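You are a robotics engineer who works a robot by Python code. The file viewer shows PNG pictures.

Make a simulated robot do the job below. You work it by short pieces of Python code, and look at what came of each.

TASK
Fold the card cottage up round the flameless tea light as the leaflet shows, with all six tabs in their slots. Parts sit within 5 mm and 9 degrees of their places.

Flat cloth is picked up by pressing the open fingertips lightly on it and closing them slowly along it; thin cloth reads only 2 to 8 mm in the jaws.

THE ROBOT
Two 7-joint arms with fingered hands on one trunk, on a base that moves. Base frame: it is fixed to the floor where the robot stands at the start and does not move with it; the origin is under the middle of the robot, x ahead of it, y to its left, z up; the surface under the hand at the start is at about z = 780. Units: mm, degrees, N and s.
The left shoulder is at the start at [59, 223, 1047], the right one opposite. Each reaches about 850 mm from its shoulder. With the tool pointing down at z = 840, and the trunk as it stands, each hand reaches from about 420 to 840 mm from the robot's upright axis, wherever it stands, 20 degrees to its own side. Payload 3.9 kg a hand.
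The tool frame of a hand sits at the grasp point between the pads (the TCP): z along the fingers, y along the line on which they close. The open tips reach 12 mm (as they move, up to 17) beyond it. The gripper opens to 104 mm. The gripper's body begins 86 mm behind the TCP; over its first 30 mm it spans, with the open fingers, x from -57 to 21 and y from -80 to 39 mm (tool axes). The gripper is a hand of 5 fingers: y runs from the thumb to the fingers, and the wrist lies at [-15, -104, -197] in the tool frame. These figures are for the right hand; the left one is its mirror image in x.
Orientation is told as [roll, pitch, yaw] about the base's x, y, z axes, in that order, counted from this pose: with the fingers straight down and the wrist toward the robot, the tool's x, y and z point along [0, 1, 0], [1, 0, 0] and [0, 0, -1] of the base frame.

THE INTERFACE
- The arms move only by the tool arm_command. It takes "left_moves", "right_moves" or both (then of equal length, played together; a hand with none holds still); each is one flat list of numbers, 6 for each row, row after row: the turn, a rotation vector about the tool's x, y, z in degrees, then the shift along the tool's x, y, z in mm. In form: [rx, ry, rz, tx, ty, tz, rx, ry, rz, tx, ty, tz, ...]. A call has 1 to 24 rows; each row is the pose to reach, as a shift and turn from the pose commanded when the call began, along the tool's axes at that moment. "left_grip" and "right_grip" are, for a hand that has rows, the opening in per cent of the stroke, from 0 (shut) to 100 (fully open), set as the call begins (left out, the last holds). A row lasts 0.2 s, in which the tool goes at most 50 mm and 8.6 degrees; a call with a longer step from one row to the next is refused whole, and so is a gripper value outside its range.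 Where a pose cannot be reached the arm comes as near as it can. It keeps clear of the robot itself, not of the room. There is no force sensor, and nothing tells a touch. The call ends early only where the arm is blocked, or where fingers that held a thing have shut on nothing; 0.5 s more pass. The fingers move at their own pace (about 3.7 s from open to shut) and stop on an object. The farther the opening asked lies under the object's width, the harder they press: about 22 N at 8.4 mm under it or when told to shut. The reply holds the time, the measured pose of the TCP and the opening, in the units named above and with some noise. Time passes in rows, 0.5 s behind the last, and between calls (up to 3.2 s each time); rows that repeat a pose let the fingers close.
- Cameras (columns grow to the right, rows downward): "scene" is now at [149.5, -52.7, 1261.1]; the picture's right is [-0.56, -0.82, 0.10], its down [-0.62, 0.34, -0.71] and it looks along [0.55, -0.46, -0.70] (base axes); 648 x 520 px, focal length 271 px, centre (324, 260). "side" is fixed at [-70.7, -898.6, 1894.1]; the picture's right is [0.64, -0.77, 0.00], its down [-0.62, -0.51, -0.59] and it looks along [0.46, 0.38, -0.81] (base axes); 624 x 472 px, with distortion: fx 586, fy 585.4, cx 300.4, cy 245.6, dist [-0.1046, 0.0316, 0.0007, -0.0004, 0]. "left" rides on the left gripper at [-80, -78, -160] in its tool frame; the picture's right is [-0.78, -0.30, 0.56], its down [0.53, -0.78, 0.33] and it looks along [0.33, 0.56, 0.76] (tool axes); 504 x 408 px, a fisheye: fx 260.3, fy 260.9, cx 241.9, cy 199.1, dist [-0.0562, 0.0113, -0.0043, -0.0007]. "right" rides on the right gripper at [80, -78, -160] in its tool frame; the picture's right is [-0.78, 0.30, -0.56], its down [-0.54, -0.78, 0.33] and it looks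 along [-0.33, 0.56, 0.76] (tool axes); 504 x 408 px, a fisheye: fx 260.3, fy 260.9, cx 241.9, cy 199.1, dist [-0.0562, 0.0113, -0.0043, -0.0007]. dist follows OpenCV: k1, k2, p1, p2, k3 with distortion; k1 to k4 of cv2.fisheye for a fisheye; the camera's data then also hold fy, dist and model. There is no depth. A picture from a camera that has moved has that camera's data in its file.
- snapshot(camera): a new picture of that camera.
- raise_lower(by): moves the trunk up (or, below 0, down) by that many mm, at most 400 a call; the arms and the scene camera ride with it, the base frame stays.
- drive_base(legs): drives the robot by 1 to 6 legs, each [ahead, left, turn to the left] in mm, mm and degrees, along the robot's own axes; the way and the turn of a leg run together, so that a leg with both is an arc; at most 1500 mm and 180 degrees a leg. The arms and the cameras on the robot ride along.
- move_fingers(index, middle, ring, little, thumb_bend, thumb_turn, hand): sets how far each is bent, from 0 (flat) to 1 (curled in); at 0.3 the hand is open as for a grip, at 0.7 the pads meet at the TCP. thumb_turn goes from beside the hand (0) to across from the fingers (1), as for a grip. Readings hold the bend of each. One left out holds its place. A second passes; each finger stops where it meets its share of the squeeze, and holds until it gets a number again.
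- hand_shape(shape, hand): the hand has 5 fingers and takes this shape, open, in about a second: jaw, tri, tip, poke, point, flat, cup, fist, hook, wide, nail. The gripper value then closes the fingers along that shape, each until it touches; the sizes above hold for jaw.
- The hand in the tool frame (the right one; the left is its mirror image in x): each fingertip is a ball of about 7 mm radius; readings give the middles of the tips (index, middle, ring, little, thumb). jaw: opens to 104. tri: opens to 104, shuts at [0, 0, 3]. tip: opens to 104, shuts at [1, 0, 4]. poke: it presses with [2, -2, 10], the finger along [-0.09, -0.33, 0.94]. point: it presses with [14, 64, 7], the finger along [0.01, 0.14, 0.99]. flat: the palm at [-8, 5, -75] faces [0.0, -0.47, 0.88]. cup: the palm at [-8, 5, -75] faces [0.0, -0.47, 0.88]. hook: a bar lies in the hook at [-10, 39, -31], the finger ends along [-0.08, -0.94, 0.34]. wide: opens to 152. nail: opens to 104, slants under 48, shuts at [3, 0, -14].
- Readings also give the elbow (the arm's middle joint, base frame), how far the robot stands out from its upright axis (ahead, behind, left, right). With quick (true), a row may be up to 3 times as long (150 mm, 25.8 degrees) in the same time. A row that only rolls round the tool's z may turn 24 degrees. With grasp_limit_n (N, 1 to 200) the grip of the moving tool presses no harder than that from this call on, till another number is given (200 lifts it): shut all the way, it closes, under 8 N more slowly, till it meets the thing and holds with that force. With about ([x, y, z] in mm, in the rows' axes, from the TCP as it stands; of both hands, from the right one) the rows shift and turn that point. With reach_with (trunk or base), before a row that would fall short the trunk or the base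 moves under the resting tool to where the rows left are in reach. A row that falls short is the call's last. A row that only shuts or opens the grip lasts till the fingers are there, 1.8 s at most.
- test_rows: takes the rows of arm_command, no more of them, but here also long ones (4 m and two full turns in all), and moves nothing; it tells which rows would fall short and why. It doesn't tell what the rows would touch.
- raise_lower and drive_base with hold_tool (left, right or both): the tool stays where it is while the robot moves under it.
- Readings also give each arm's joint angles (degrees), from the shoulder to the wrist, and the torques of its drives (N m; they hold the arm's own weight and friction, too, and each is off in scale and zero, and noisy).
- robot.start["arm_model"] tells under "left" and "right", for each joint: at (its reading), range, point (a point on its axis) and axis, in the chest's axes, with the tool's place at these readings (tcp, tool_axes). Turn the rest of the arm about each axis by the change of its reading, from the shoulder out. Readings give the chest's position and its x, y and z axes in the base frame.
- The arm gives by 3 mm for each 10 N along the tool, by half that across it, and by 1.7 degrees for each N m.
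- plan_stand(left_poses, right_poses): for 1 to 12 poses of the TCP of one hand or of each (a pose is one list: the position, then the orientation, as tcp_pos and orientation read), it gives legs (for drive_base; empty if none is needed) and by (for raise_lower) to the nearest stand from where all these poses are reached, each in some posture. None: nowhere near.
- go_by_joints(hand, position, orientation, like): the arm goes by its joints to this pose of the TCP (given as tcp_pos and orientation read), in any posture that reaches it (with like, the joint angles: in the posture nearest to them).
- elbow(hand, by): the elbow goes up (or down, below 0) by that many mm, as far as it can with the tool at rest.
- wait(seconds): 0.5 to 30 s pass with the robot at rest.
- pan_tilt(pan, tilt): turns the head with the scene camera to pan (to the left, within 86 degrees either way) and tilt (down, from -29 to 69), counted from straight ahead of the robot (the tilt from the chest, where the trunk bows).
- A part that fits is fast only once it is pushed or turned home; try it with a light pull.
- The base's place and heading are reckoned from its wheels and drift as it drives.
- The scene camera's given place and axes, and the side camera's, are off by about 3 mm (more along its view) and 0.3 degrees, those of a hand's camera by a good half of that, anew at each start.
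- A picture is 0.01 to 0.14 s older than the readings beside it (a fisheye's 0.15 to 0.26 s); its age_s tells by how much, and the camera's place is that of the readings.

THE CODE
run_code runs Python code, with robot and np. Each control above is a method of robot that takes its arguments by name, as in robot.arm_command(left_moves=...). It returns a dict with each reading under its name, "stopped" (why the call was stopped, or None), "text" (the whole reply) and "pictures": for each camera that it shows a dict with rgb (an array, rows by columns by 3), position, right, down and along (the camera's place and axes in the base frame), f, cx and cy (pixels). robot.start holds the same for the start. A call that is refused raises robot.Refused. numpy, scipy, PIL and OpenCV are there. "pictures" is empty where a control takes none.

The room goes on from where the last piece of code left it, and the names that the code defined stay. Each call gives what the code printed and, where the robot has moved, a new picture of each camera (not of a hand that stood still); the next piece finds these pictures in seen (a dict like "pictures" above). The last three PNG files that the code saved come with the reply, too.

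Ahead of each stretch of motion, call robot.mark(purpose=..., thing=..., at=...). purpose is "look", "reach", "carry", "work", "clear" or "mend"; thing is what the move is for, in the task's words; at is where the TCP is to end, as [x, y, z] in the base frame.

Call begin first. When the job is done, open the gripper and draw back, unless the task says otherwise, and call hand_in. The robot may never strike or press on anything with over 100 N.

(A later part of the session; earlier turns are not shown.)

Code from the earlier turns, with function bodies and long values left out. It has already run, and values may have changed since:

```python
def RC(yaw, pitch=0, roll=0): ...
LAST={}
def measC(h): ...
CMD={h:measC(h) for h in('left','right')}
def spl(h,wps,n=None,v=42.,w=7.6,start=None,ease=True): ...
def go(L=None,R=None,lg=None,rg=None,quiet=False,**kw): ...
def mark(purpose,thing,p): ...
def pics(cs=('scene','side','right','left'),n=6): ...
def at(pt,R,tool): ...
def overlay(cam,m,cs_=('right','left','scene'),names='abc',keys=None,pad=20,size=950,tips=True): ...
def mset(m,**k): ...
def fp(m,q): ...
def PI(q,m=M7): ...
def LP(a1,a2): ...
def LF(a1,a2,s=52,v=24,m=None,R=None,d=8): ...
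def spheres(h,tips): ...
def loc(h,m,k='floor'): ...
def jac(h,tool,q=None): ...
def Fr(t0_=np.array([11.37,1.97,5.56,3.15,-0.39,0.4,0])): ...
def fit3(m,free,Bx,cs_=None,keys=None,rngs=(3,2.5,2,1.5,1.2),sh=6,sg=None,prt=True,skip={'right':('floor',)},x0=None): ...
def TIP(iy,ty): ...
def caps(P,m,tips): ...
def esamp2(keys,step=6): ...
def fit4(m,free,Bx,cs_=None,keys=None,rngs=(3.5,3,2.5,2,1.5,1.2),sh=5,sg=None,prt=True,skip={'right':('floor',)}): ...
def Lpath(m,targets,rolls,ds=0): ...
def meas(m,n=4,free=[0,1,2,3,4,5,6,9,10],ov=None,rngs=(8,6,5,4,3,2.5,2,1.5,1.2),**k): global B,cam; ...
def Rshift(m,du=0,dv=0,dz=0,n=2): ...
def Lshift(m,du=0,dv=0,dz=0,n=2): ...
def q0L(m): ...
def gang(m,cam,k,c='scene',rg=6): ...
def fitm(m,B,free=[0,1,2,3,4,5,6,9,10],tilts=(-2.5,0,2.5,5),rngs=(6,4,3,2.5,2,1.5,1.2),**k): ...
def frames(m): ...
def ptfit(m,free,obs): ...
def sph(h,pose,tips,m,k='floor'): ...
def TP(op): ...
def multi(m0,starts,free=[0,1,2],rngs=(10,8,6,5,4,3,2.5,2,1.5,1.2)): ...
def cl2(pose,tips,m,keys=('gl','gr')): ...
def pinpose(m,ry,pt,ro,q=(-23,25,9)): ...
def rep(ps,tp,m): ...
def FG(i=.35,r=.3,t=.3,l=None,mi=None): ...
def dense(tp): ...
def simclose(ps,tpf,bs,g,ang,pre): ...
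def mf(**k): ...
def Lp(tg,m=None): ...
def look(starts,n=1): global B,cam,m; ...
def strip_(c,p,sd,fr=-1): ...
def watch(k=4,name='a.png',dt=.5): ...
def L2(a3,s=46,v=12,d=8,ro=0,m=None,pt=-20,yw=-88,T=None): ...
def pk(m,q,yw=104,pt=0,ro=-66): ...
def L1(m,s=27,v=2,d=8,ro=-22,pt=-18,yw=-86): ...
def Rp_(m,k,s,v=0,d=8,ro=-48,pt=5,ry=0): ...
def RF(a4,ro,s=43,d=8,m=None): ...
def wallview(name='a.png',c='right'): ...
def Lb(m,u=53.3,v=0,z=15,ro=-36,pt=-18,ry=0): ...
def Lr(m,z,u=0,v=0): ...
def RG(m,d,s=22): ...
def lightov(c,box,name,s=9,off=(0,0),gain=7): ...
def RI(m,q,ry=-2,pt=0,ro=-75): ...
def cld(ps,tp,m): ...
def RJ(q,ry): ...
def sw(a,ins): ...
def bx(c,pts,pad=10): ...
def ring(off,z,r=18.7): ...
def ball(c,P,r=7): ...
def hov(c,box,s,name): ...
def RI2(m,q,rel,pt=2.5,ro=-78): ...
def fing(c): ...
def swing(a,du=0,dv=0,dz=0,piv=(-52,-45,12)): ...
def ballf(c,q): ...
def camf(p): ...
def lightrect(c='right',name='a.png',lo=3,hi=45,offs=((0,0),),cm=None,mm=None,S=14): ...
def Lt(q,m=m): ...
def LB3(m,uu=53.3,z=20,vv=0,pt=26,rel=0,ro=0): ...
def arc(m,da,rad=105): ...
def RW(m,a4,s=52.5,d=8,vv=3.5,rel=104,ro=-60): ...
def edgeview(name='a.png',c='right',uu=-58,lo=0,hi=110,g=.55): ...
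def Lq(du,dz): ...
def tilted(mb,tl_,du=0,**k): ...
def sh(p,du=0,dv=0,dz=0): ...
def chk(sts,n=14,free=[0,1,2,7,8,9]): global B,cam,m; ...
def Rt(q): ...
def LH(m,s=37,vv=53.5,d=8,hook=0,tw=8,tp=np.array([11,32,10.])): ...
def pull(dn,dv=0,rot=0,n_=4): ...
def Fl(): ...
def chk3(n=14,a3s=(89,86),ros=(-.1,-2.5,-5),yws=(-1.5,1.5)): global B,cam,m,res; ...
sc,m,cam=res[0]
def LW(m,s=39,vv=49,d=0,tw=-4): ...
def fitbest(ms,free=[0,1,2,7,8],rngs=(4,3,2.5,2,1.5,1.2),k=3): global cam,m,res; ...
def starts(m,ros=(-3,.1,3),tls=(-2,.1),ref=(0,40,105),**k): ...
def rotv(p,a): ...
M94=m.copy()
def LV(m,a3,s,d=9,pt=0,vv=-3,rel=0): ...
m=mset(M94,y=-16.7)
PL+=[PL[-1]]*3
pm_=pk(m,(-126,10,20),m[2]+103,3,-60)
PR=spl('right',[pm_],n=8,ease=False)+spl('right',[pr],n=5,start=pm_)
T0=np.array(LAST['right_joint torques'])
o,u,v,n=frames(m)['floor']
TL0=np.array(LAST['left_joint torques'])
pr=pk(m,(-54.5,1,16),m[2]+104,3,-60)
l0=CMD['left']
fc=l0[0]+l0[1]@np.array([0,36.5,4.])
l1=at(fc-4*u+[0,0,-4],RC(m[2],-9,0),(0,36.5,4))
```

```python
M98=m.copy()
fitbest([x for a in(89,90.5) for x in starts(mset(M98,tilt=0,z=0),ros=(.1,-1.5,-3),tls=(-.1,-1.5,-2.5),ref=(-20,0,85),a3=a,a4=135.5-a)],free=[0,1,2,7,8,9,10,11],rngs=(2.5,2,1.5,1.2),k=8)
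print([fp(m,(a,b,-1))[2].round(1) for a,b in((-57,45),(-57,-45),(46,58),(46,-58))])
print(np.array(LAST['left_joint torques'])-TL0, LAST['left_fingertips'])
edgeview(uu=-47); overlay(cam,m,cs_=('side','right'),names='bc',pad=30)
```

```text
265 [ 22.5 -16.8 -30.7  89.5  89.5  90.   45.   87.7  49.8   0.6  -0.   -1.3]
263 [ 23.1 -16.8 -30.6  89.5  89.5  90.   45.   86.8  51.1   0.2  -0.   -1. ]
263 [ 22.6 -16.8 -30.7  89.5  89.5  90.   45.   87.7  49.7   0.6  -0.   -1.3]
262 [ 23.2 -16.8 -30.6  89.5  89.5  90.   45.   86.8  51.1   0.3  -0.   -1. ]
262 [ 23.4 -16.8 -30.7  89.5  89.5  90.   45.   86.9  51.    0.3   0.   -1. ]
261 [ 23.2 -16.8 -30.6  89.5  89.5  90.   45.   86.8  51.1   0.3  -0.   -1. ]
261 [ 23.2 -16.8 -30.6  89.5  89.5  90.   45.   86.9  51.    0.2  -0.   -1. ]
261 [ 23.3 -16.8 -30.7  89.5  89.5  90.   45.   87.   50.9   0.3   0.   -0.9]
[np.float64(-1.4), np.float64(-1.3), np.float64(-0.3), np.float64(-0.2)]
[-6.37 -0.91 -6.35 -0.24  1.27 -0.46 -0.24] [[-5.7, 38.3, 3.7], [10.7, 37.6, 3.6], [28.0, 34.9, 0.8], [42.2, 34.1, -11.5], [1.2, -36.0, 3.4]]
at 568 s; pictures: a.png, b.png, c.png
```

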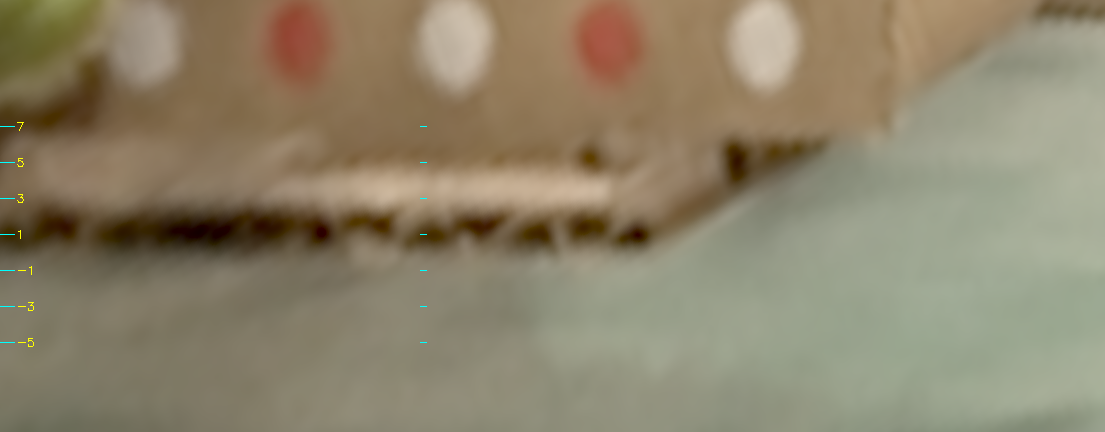

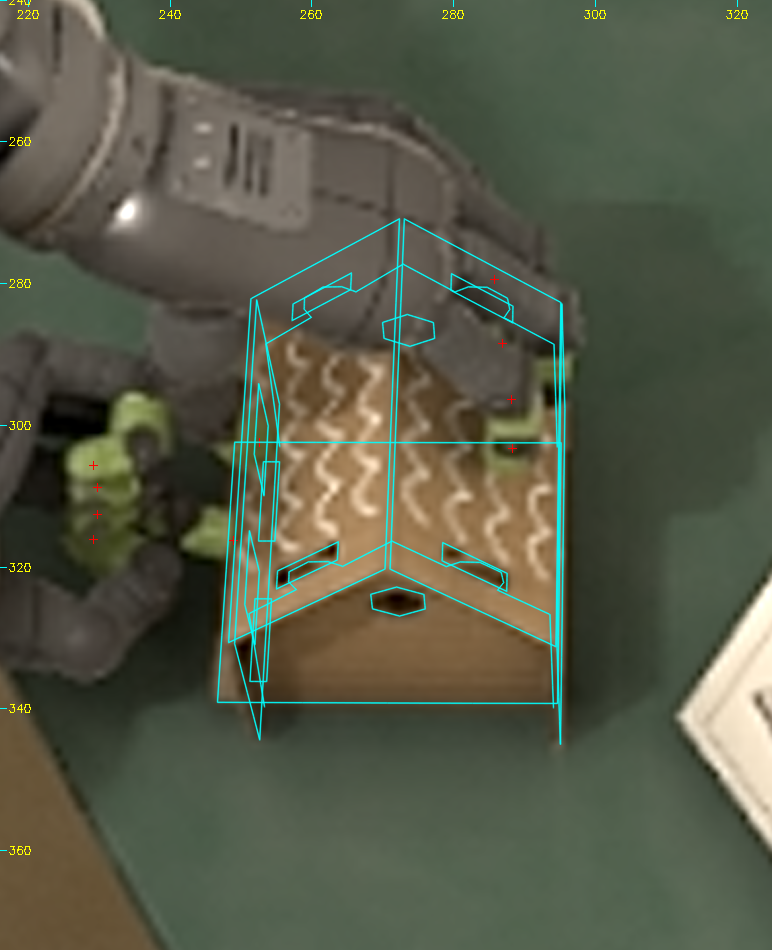

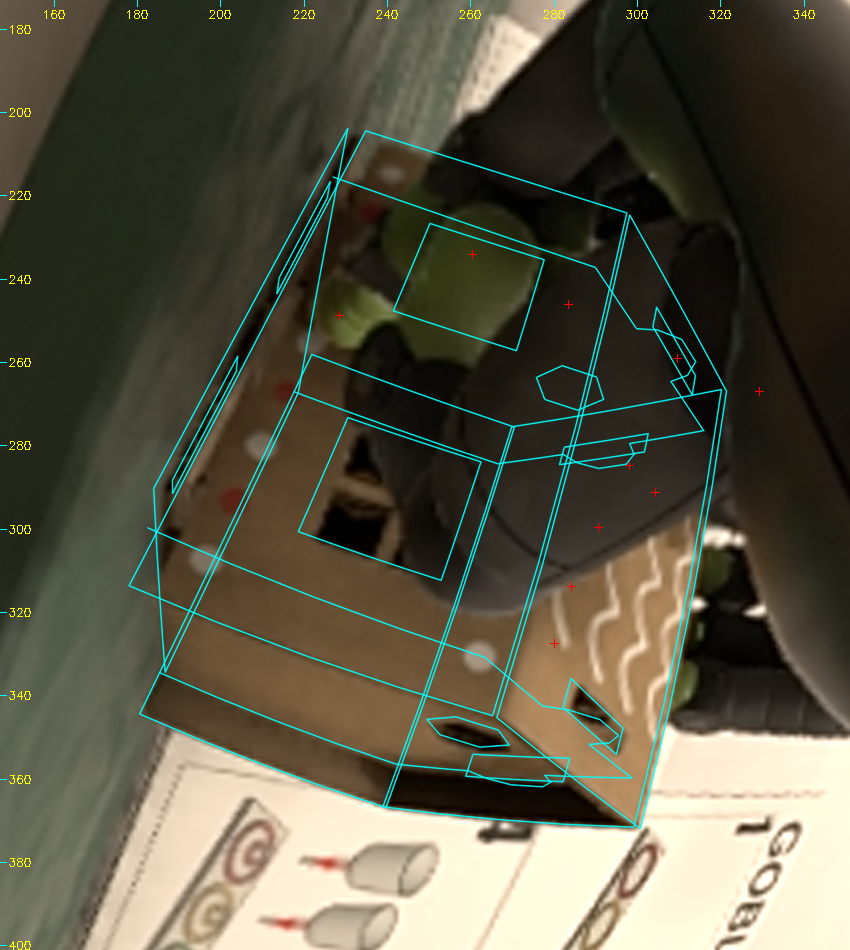

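```python
m=mset(M98,tilt=0,z=0,x=21.8,y=-16.4); M98=m.copy()
l0=CMD['left']; fc=l0[0]+l0[1]@np.array([0,36.5,4.]); l1=at(fc-0.5*u+[0,0,-4],RC(m[2],-11,0),(0,36.5,4))
mark('work','roof',l1[0])
go(L=spl('left',[l1],n=4),lg=50,quiet=True); print(LAST['left_opening'],LAST['left_fingertips'],Fr(T0),Fl())
B=pics(n=16); fitbest([mset(m,a3=a,a4=b) for a,b in((87.7,49.7),(89,47.5),(90.5,45))],rngs=(4,3,2.5,2,1.5,1.2)); print(loc('left',m,'r2')[4],loc('left',m,'r1')[:3],loc('right',m)[0]); edgeview(uu=-47); overlay(cam,m,cs_=('left','right'),names='bc',pad=30)
```

```text
left err [-4.6 -1.6 12.1] [ 0.6  0.4 -0.5]
58.4 [[-5.5, 39.4, 4.0], [11.0, 38.8, 3.8], [28.2, 35.7, -0.9], [42.2, 34.1, -11.5], [2.0, -35.3, 1.6]] [-0.6  0.2 -0.1] [-4.9  2.2 22.7]
225 [ 21.8 -16.9 -30.7  89.5  89.5  90.   45.   87.6  50.2   0.    0.    0. ]
225 [ 21.8 -16.9 -30.7  89.5  89.5  90.   45.   87.5  50.3   0.    0.    0. ]
225 [ 21.8 -16.9 -30.7  89.5  89.5  90.   45.   87.5  50.2   0.    0.    0. ]
[52.4 -0.4 -6.2] [[27.4 -8.7 -7.9]
 [27.9  7.8 -7.7]
 [33.4 25.  -8. ]] [-53.1   2.6  13.9]
at 569 s; pictures: scene, side, a.png, b.png, c.png
```

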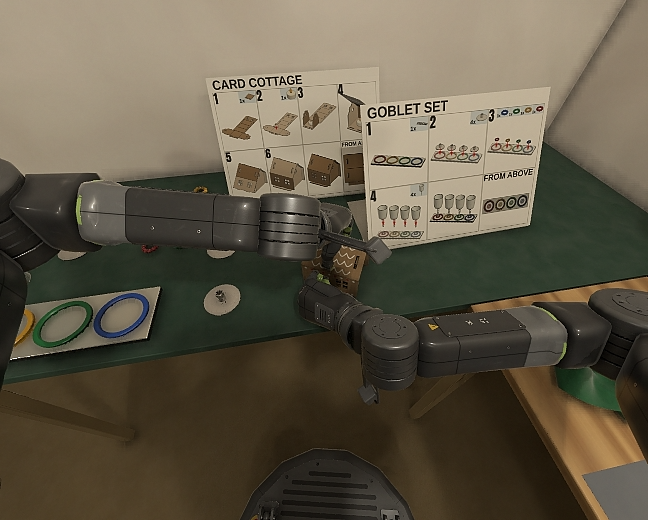

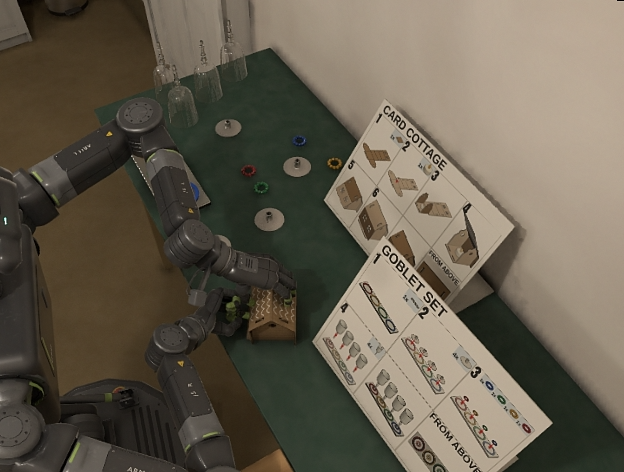

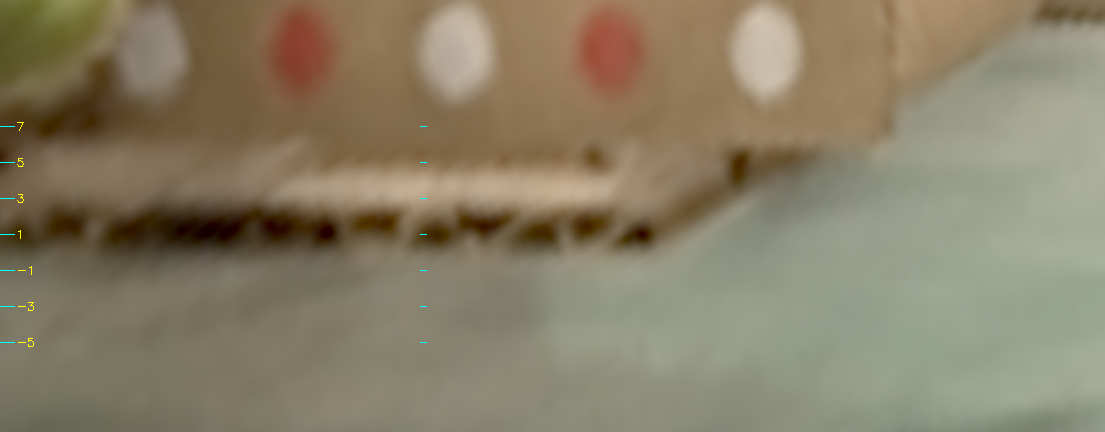

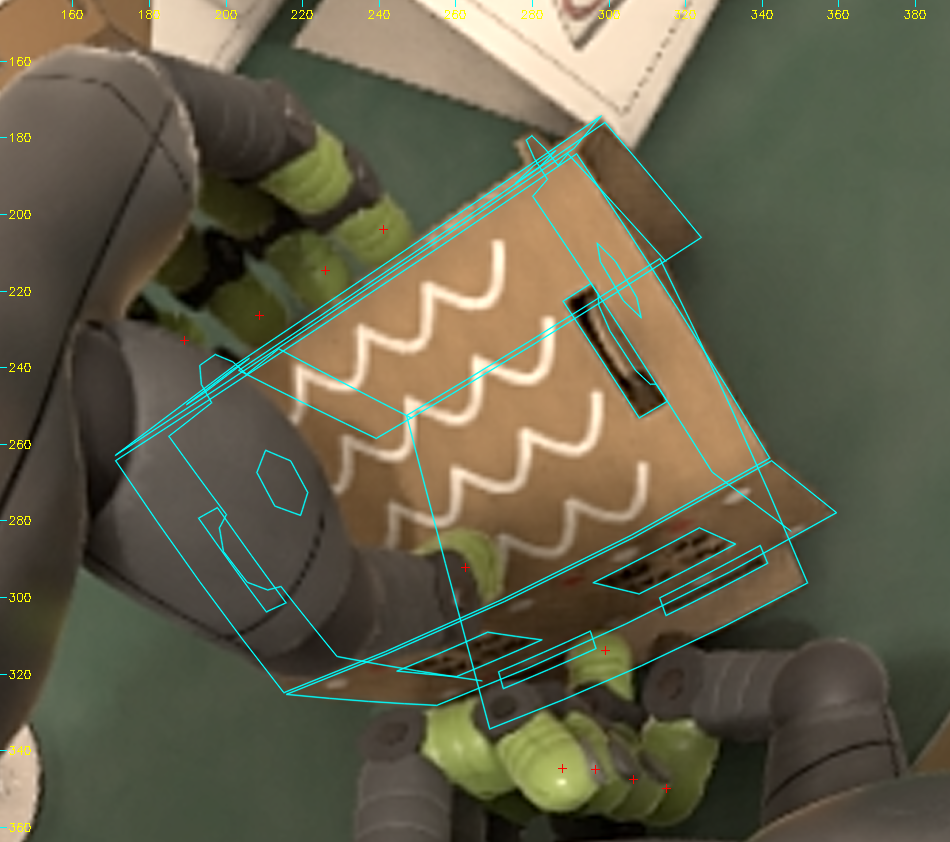

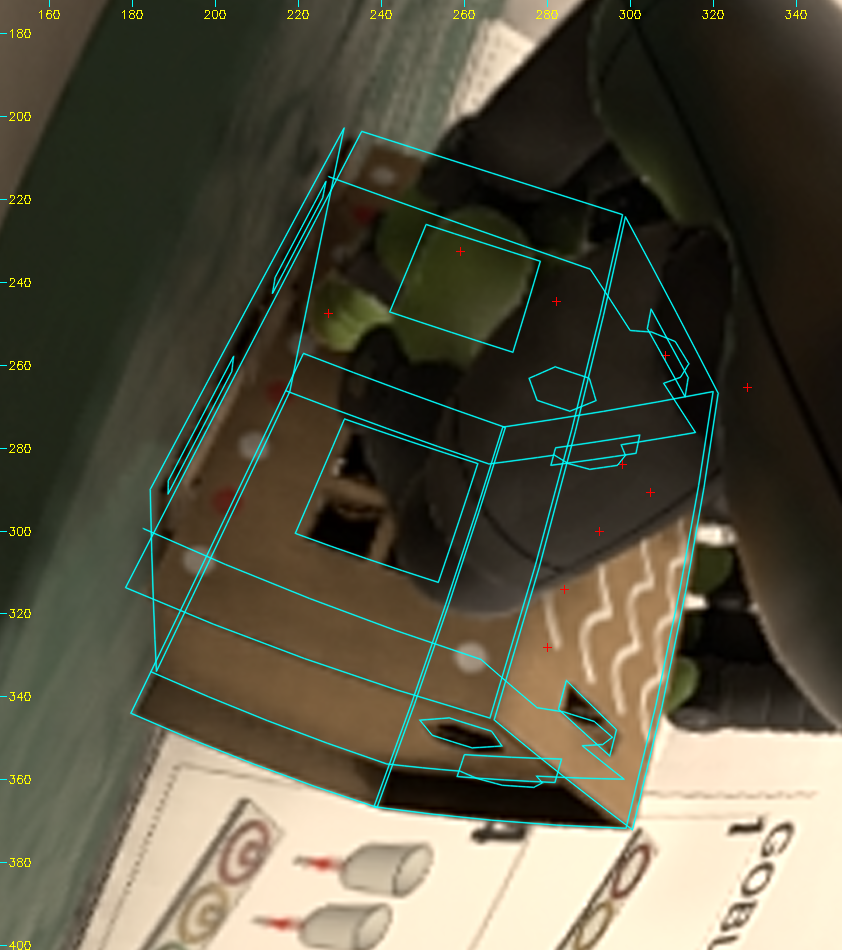

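```python
import inspect
cam=pics(n=8)
from PIL import Image
def sv(c,name,s=2,g=1.0):
    im=np.clip(cam[c]['rgb'].astype(float),0,255)
    im=255*(im/255)**g
    Image.fromarray(im.astype(np.uint8)).resize((int(im.shape[1]*s),int(im.shape[0]*s)),Image.LANCZOS).save(name)
sv('right','a.png',2,0.7); sv('left','b.png',2,0.7); sv('scene','c.png',2,0.8)
for h in ['left','right']:
    print(h, measC(h)[0], CMD[h][0])
import dis
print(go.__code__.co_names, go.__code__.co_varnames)
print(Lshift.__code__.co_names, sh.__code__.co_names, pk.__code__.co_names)
```

```text
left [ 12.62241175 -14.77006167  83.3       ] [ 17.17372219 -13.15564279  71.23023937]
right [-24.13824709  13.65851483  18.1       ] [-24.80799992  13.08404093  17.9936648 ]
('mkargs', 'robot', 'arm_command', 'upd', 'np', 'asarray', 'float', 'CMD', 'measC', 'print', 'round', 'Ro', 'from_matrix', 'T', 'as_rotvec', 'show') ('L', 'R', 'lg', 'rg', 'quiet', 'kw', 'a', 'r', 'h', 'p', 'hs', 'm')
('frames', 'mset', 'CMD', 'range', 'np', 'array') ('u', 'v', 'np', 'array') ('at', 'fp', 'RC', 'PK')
at 569 s; pictures: a.png, b.png, c.png
```

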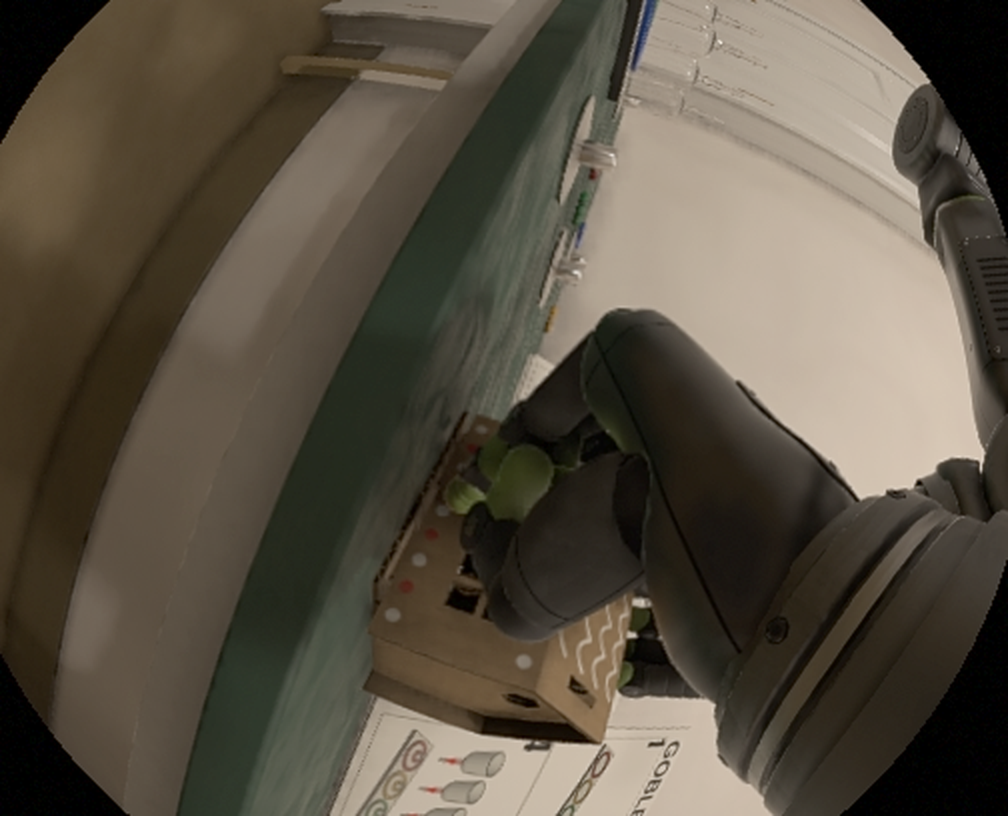

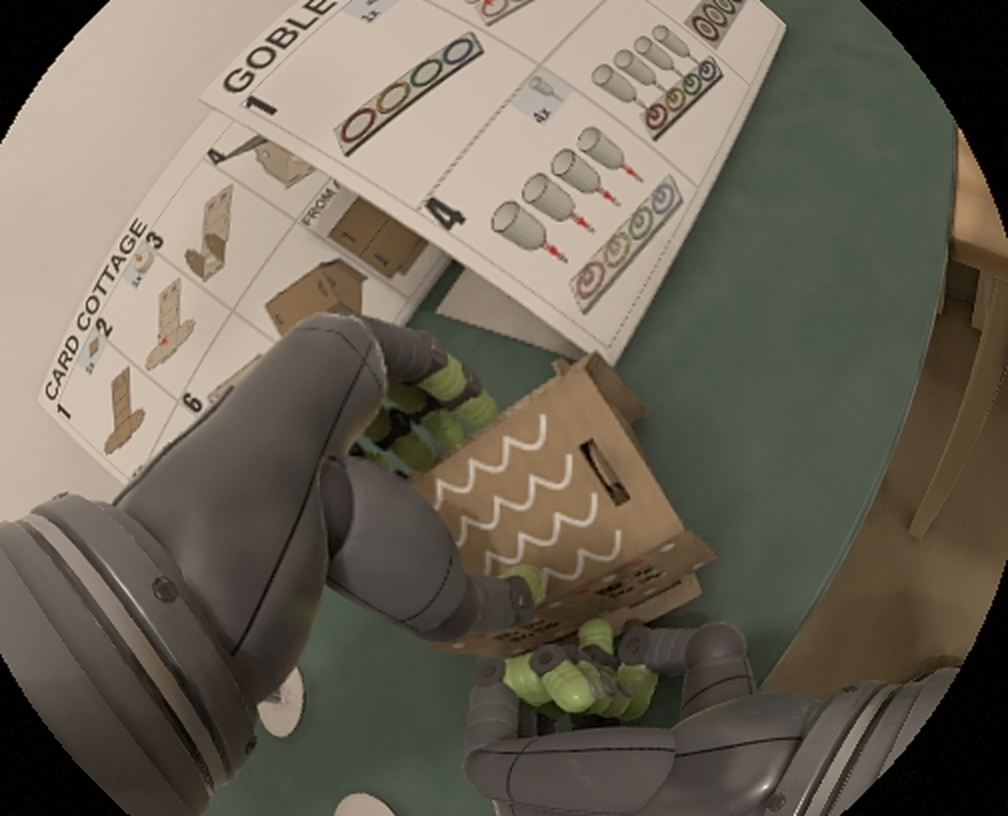

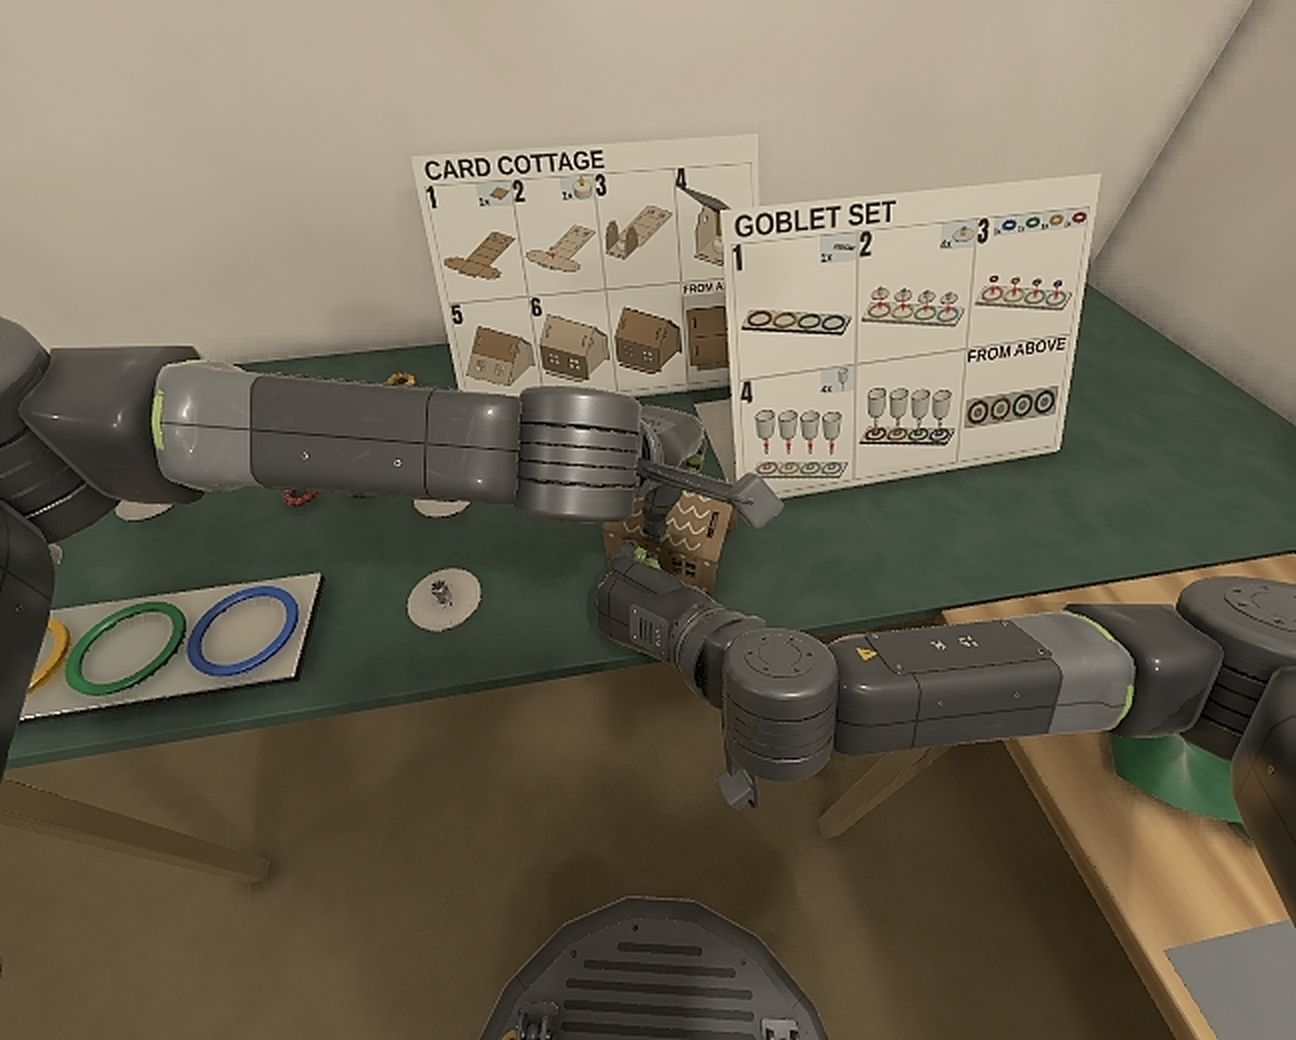

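```python
cam=pics(n=14)
def zoom(c,box,s,name,lo=None,hi=None,g=0.7,cm=None):
    cm=cm or cam
    x0,y0,x1,y1=box
    im=cm[c]['rgb'][y0:y1,x0:x1].astype(float)
    lo=np.percentile(im,0.5) if lo is None else lo
    hi=np.percentile(im,99.5) if hi is None else hi
    im=255*np.clip((im-lo)/(hi-lo),0,1)**g
    I=Image.fromarray(im.astype(np.uint8)).resize((int(im.shape[1]*s),int(im.shape[0]*s)),Image.BICUBIC)
    if name: I.save(name)
    return I
zoom('left',(260,170,370,330),6,'a.png')
zoom('right',(170,195,330,385),5,'b.png',lo=0,hi=140)
edgeview('c.png',uu=-47)
camA=cam
```

```text
at 569 s; pictures: a.png, b.png, c.png
```

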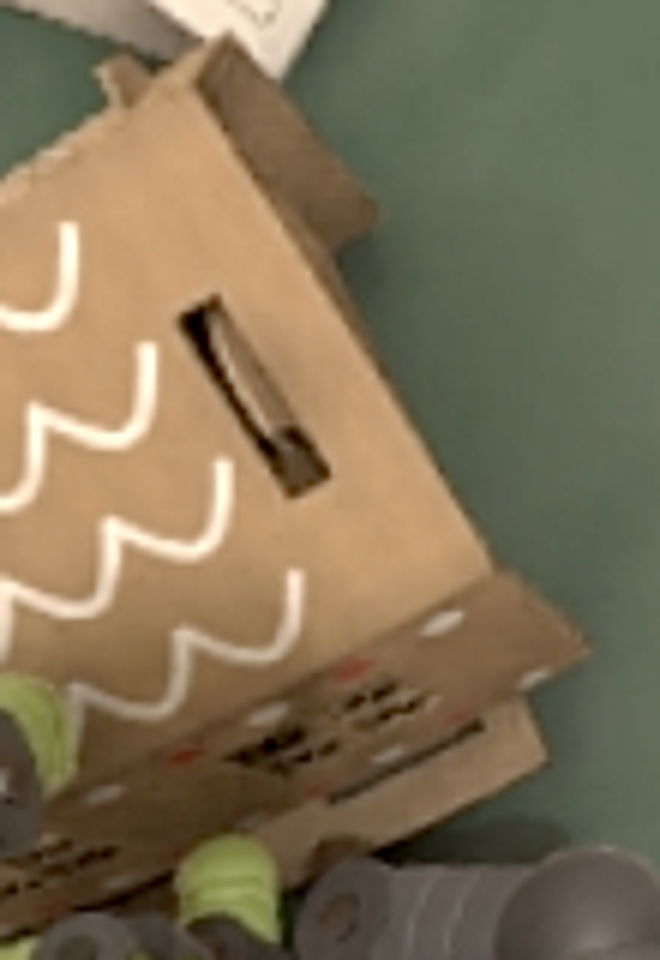

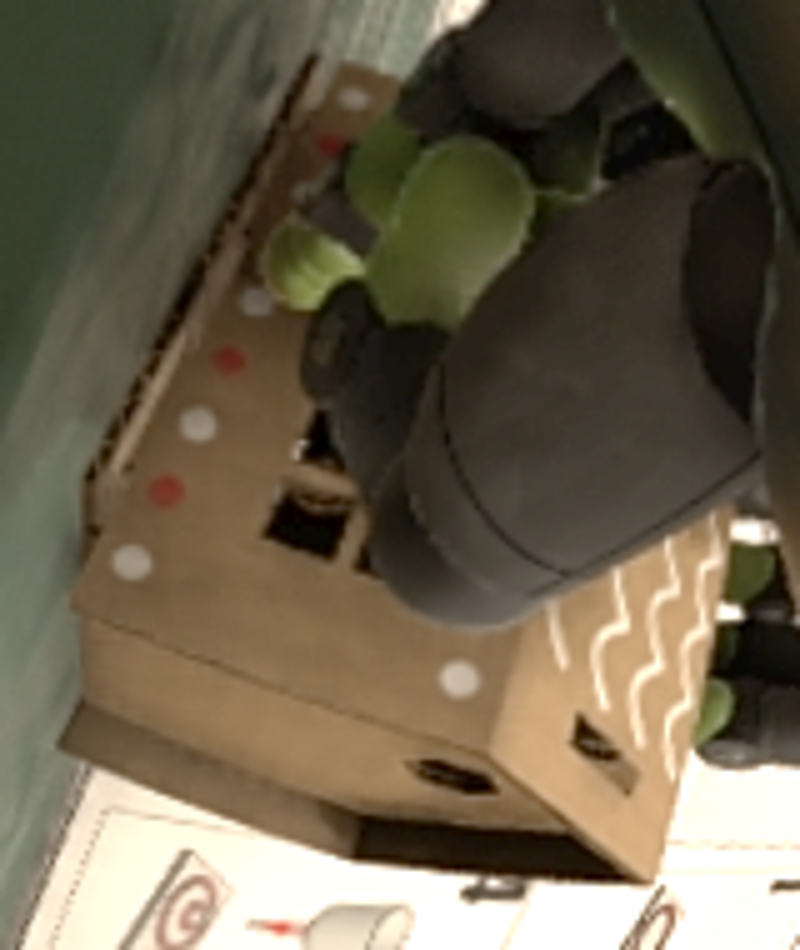

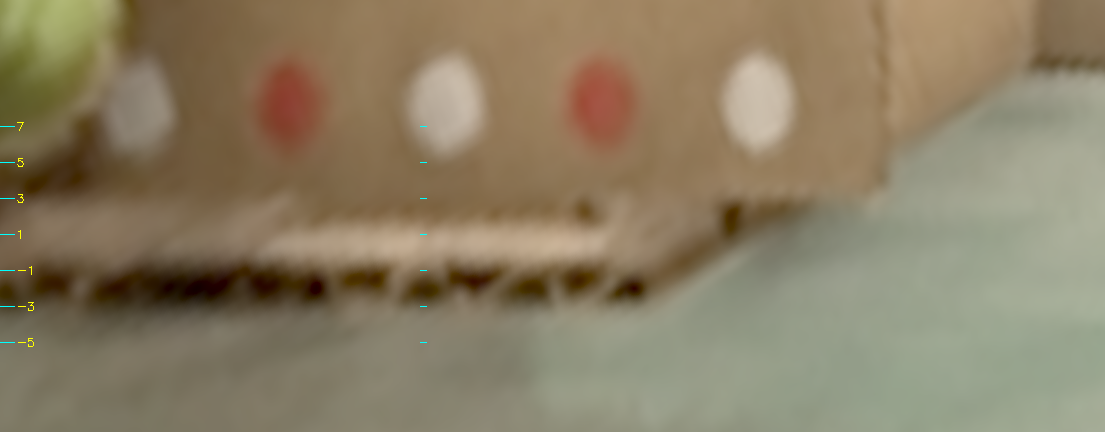

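```python
pL,RL=CMD['left']; pm=measC('left')[0]
tgt=np.array([pm[0]+1.0,pm[1],pm[2]+7])
mark('clear','card cottage roof',tgt)
path=[(pL+(tgt-pL)*t,RL) for t in (0.3,0.6,0.85,1.0)]
r=go(L=path)
cam=pics(n=14)
A=zoom('right',(170,195,330,385),4,None,lo=0,hi=140,cm=camA); B=zoom('right',(170,195,330,385),4,None,lo=0,hi=140)
Image.fromarray(np.hstack([np.array(A),np.array(B)])).save('a.png')
zoom('left',(250,160,370,330),6,'b.png')
edgeview('c.png',uu=-47)
```

```text
left err [-1.1 -0.3 -1.3] [ 0.6  0.  -0.3]
t 570.4 stopped None
left C [ 12.5 -15.   89. ] [  0.5 -10.7 -31.1] open 50.5 jaw [0.49, 0.49, 0.49, 0.53, 0.52, 1.0] 
  q [105.2, 28.0, -96.4, 117.3, 45.1, -72.3, 80.6] elbow [-63. 369. 292.] 
  tips [[-5.1, 34.2, 4.3], [11.3, 34.5, 3.8], [28.1, 34.6, 1.0], [42.2, 30.9, -11.9], [0.9, -29.9, 3.1]] 
  tq [13.58, -0.08, 6.86, 0.86, -0.51, 0.23, 0.06]
at 570 s; pictures: scene, left, side, a.png, b.png, c.png
```

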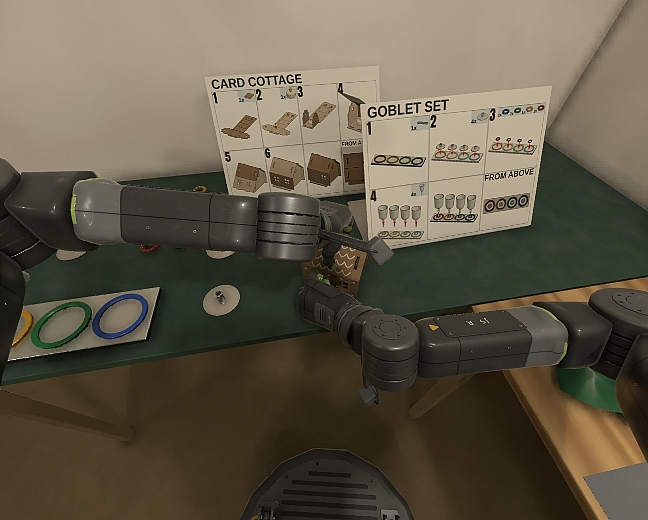

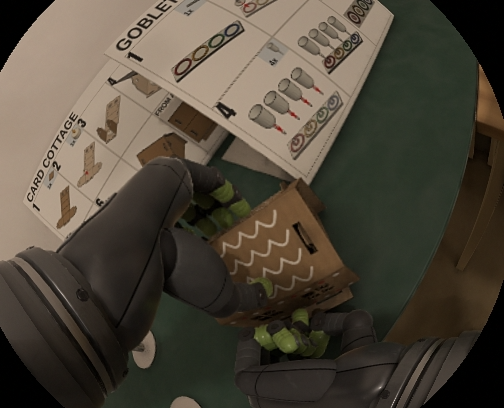

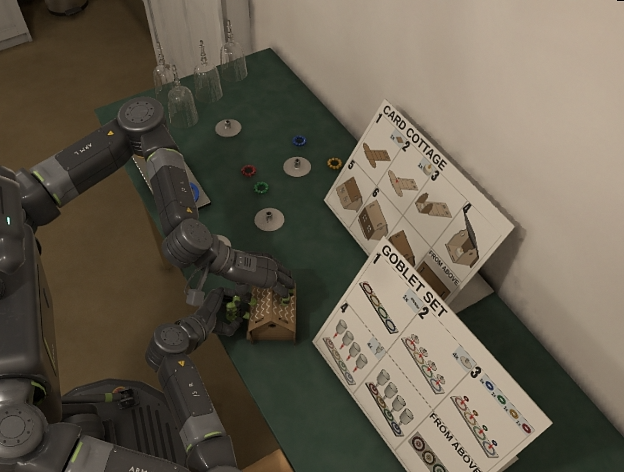

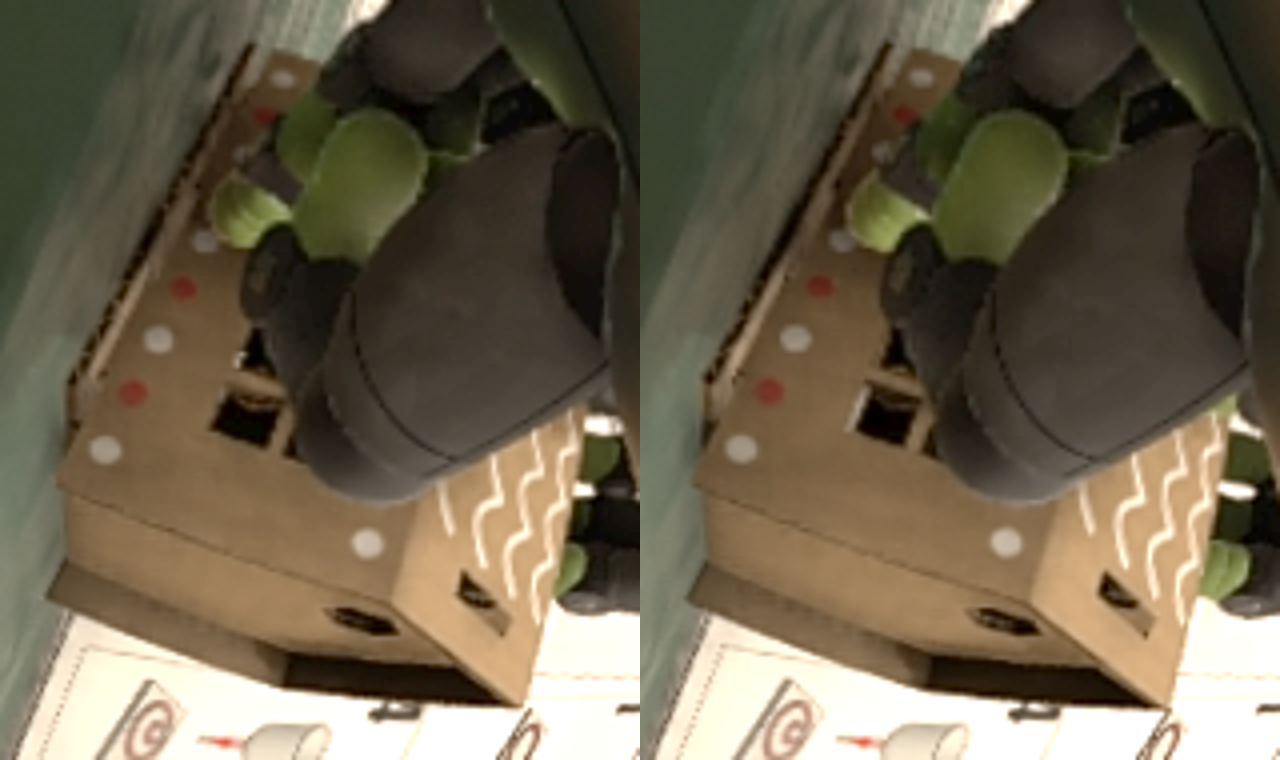

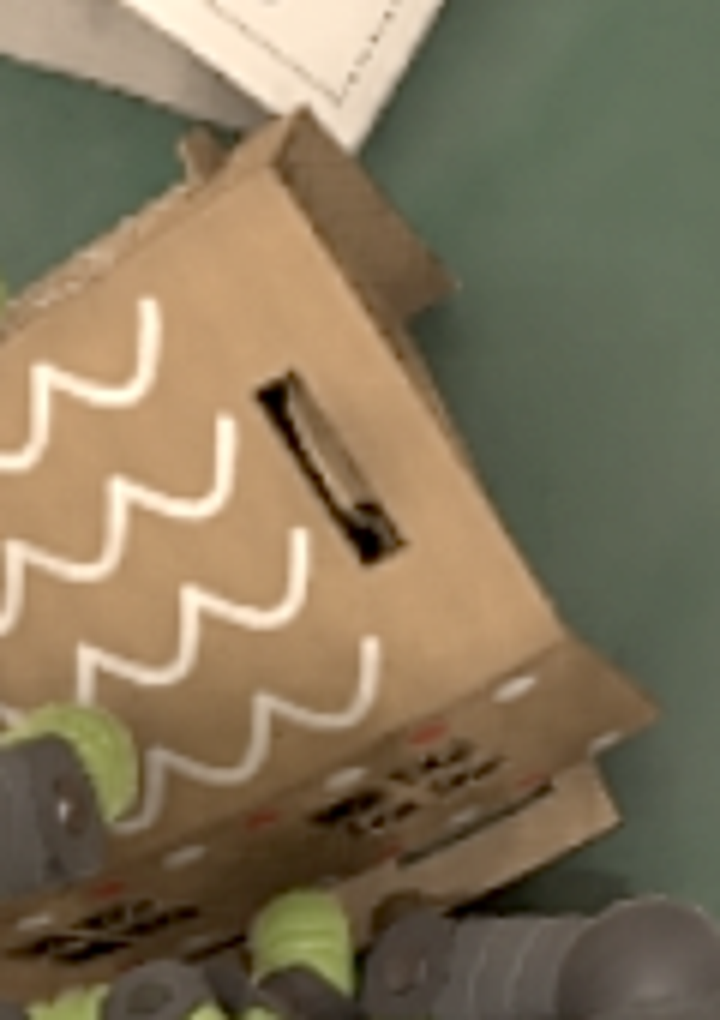

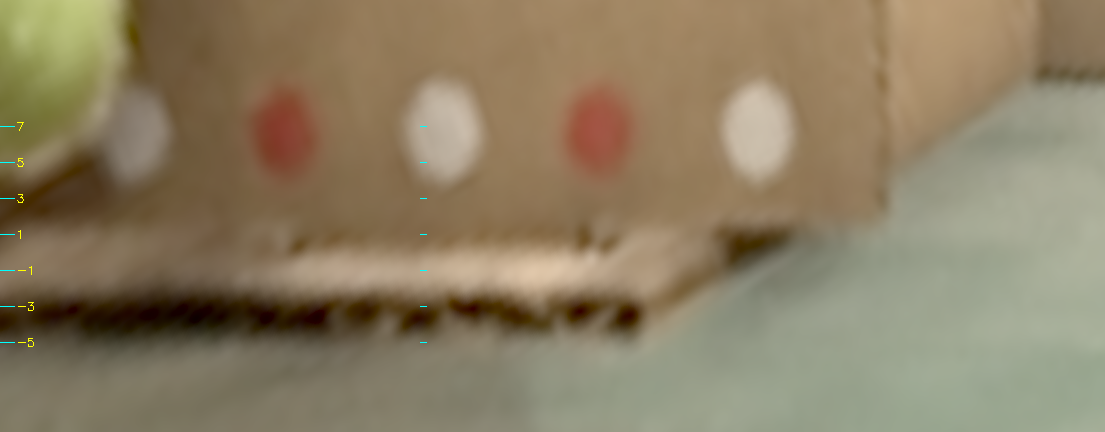

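```python
print(B)
m_old=m.copy()
fitbest([mset(m,a3=a3,a4=a4,x=m[0]+dx) for a3,a4 in ((88,49),(90,45),(89,46)) for dx in (-1.5,1.5)])
print(m.round(1))
overlay(cam,m)
print(loc('left',m),loc('right',m))
print(LAST['right_joint angles'],LAST['left_joint angles'])
```

```text
<PIL.Image.Image image mode=RGB size=640x760 at 0x7F9C3ABDA710>
Traceback (most recent call last):
  File "code314", line 4, in <module>
    fitbest([mset(m,a3=a3,a4=a4,x=m[0]+dx) for a3,a4 in ((88,49),(90,45),(89,46)) for dx in (-1.5,1.5)])
    ~~~~~~~^^^^^^^^^^^^^^^^^^^^^^^^^^^^^^^^^^^^^^^^^^^^^^^^^^^^^^^^^^^^^^^^^^^^^^^^^^^^^^^^^^^^^^^^^^^^^
  File "code298", line 5, in fitbest
    mm,cc=fit4(m0,free,B,rngs=rngs,prt=False); res.append((SC[0],mm,cc))
          ~~~~^^^^^^^^^^^^^^^^^^^^^^^^^^^^^^^
TypeError: 'Image' object is not iterable
at 570 s; pictures: none, as the robot has not moved
```

```python
B=pics(n=14)
fitbest([mset(m,a3=a3,a4=a4,x=m[0]+dx) for a3,a4 in ((88,49),(90,45),(89,46)) for dx in (-1.5,1.5)])
print(m.round(1))
overlay(cam,m)
print(loc('left',m),loc('right',m))
print(LAST['right_joint angles'],LAST['left_joint angles'])
```

```text
231 [ 21.9 -16.6 -30.8  89.5  89.5  90.   45.   87.7  49.8   0.    0.    0. ]
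230 [ 21.9 -16.6 -30.8  89.5  89.5  90.   45.   87.7  49.8   0.    0.    0. ]
229 [ 22.  -16.6 -30.8  89.5  89.5  90.   45.   87.7  49.8   0.    0.    0. ]
[ 21.9 -16.6 -30.8  89.5  89.5  90.   45.   87.7  49.8   0.    0.    0. ]
[[ 25.5  -8.7  90.1]
 [ 25.7   7.7  90.8]
 [ 25.3  24.5  93.7]
 [ 19.4  38.5 105.8]
 [-37.7  -2.4  79.4]] [[-53.3   3.4  12.2]
 [-89.4  -8.4  47.8]
 [-87.4  -9.8  66.1]
 [-87.1 -10.5  79.9]
 [-92.1  -8.   32. ]]
[76.2, 29.7, -95.1, 127.5, 1.1, -65.2, 4.7] [105.2, 28.0, -96.4, 117.3, 45.1, -72.3, 80.6]
at 570 s; pictures: a.png, b.png, c.png
```

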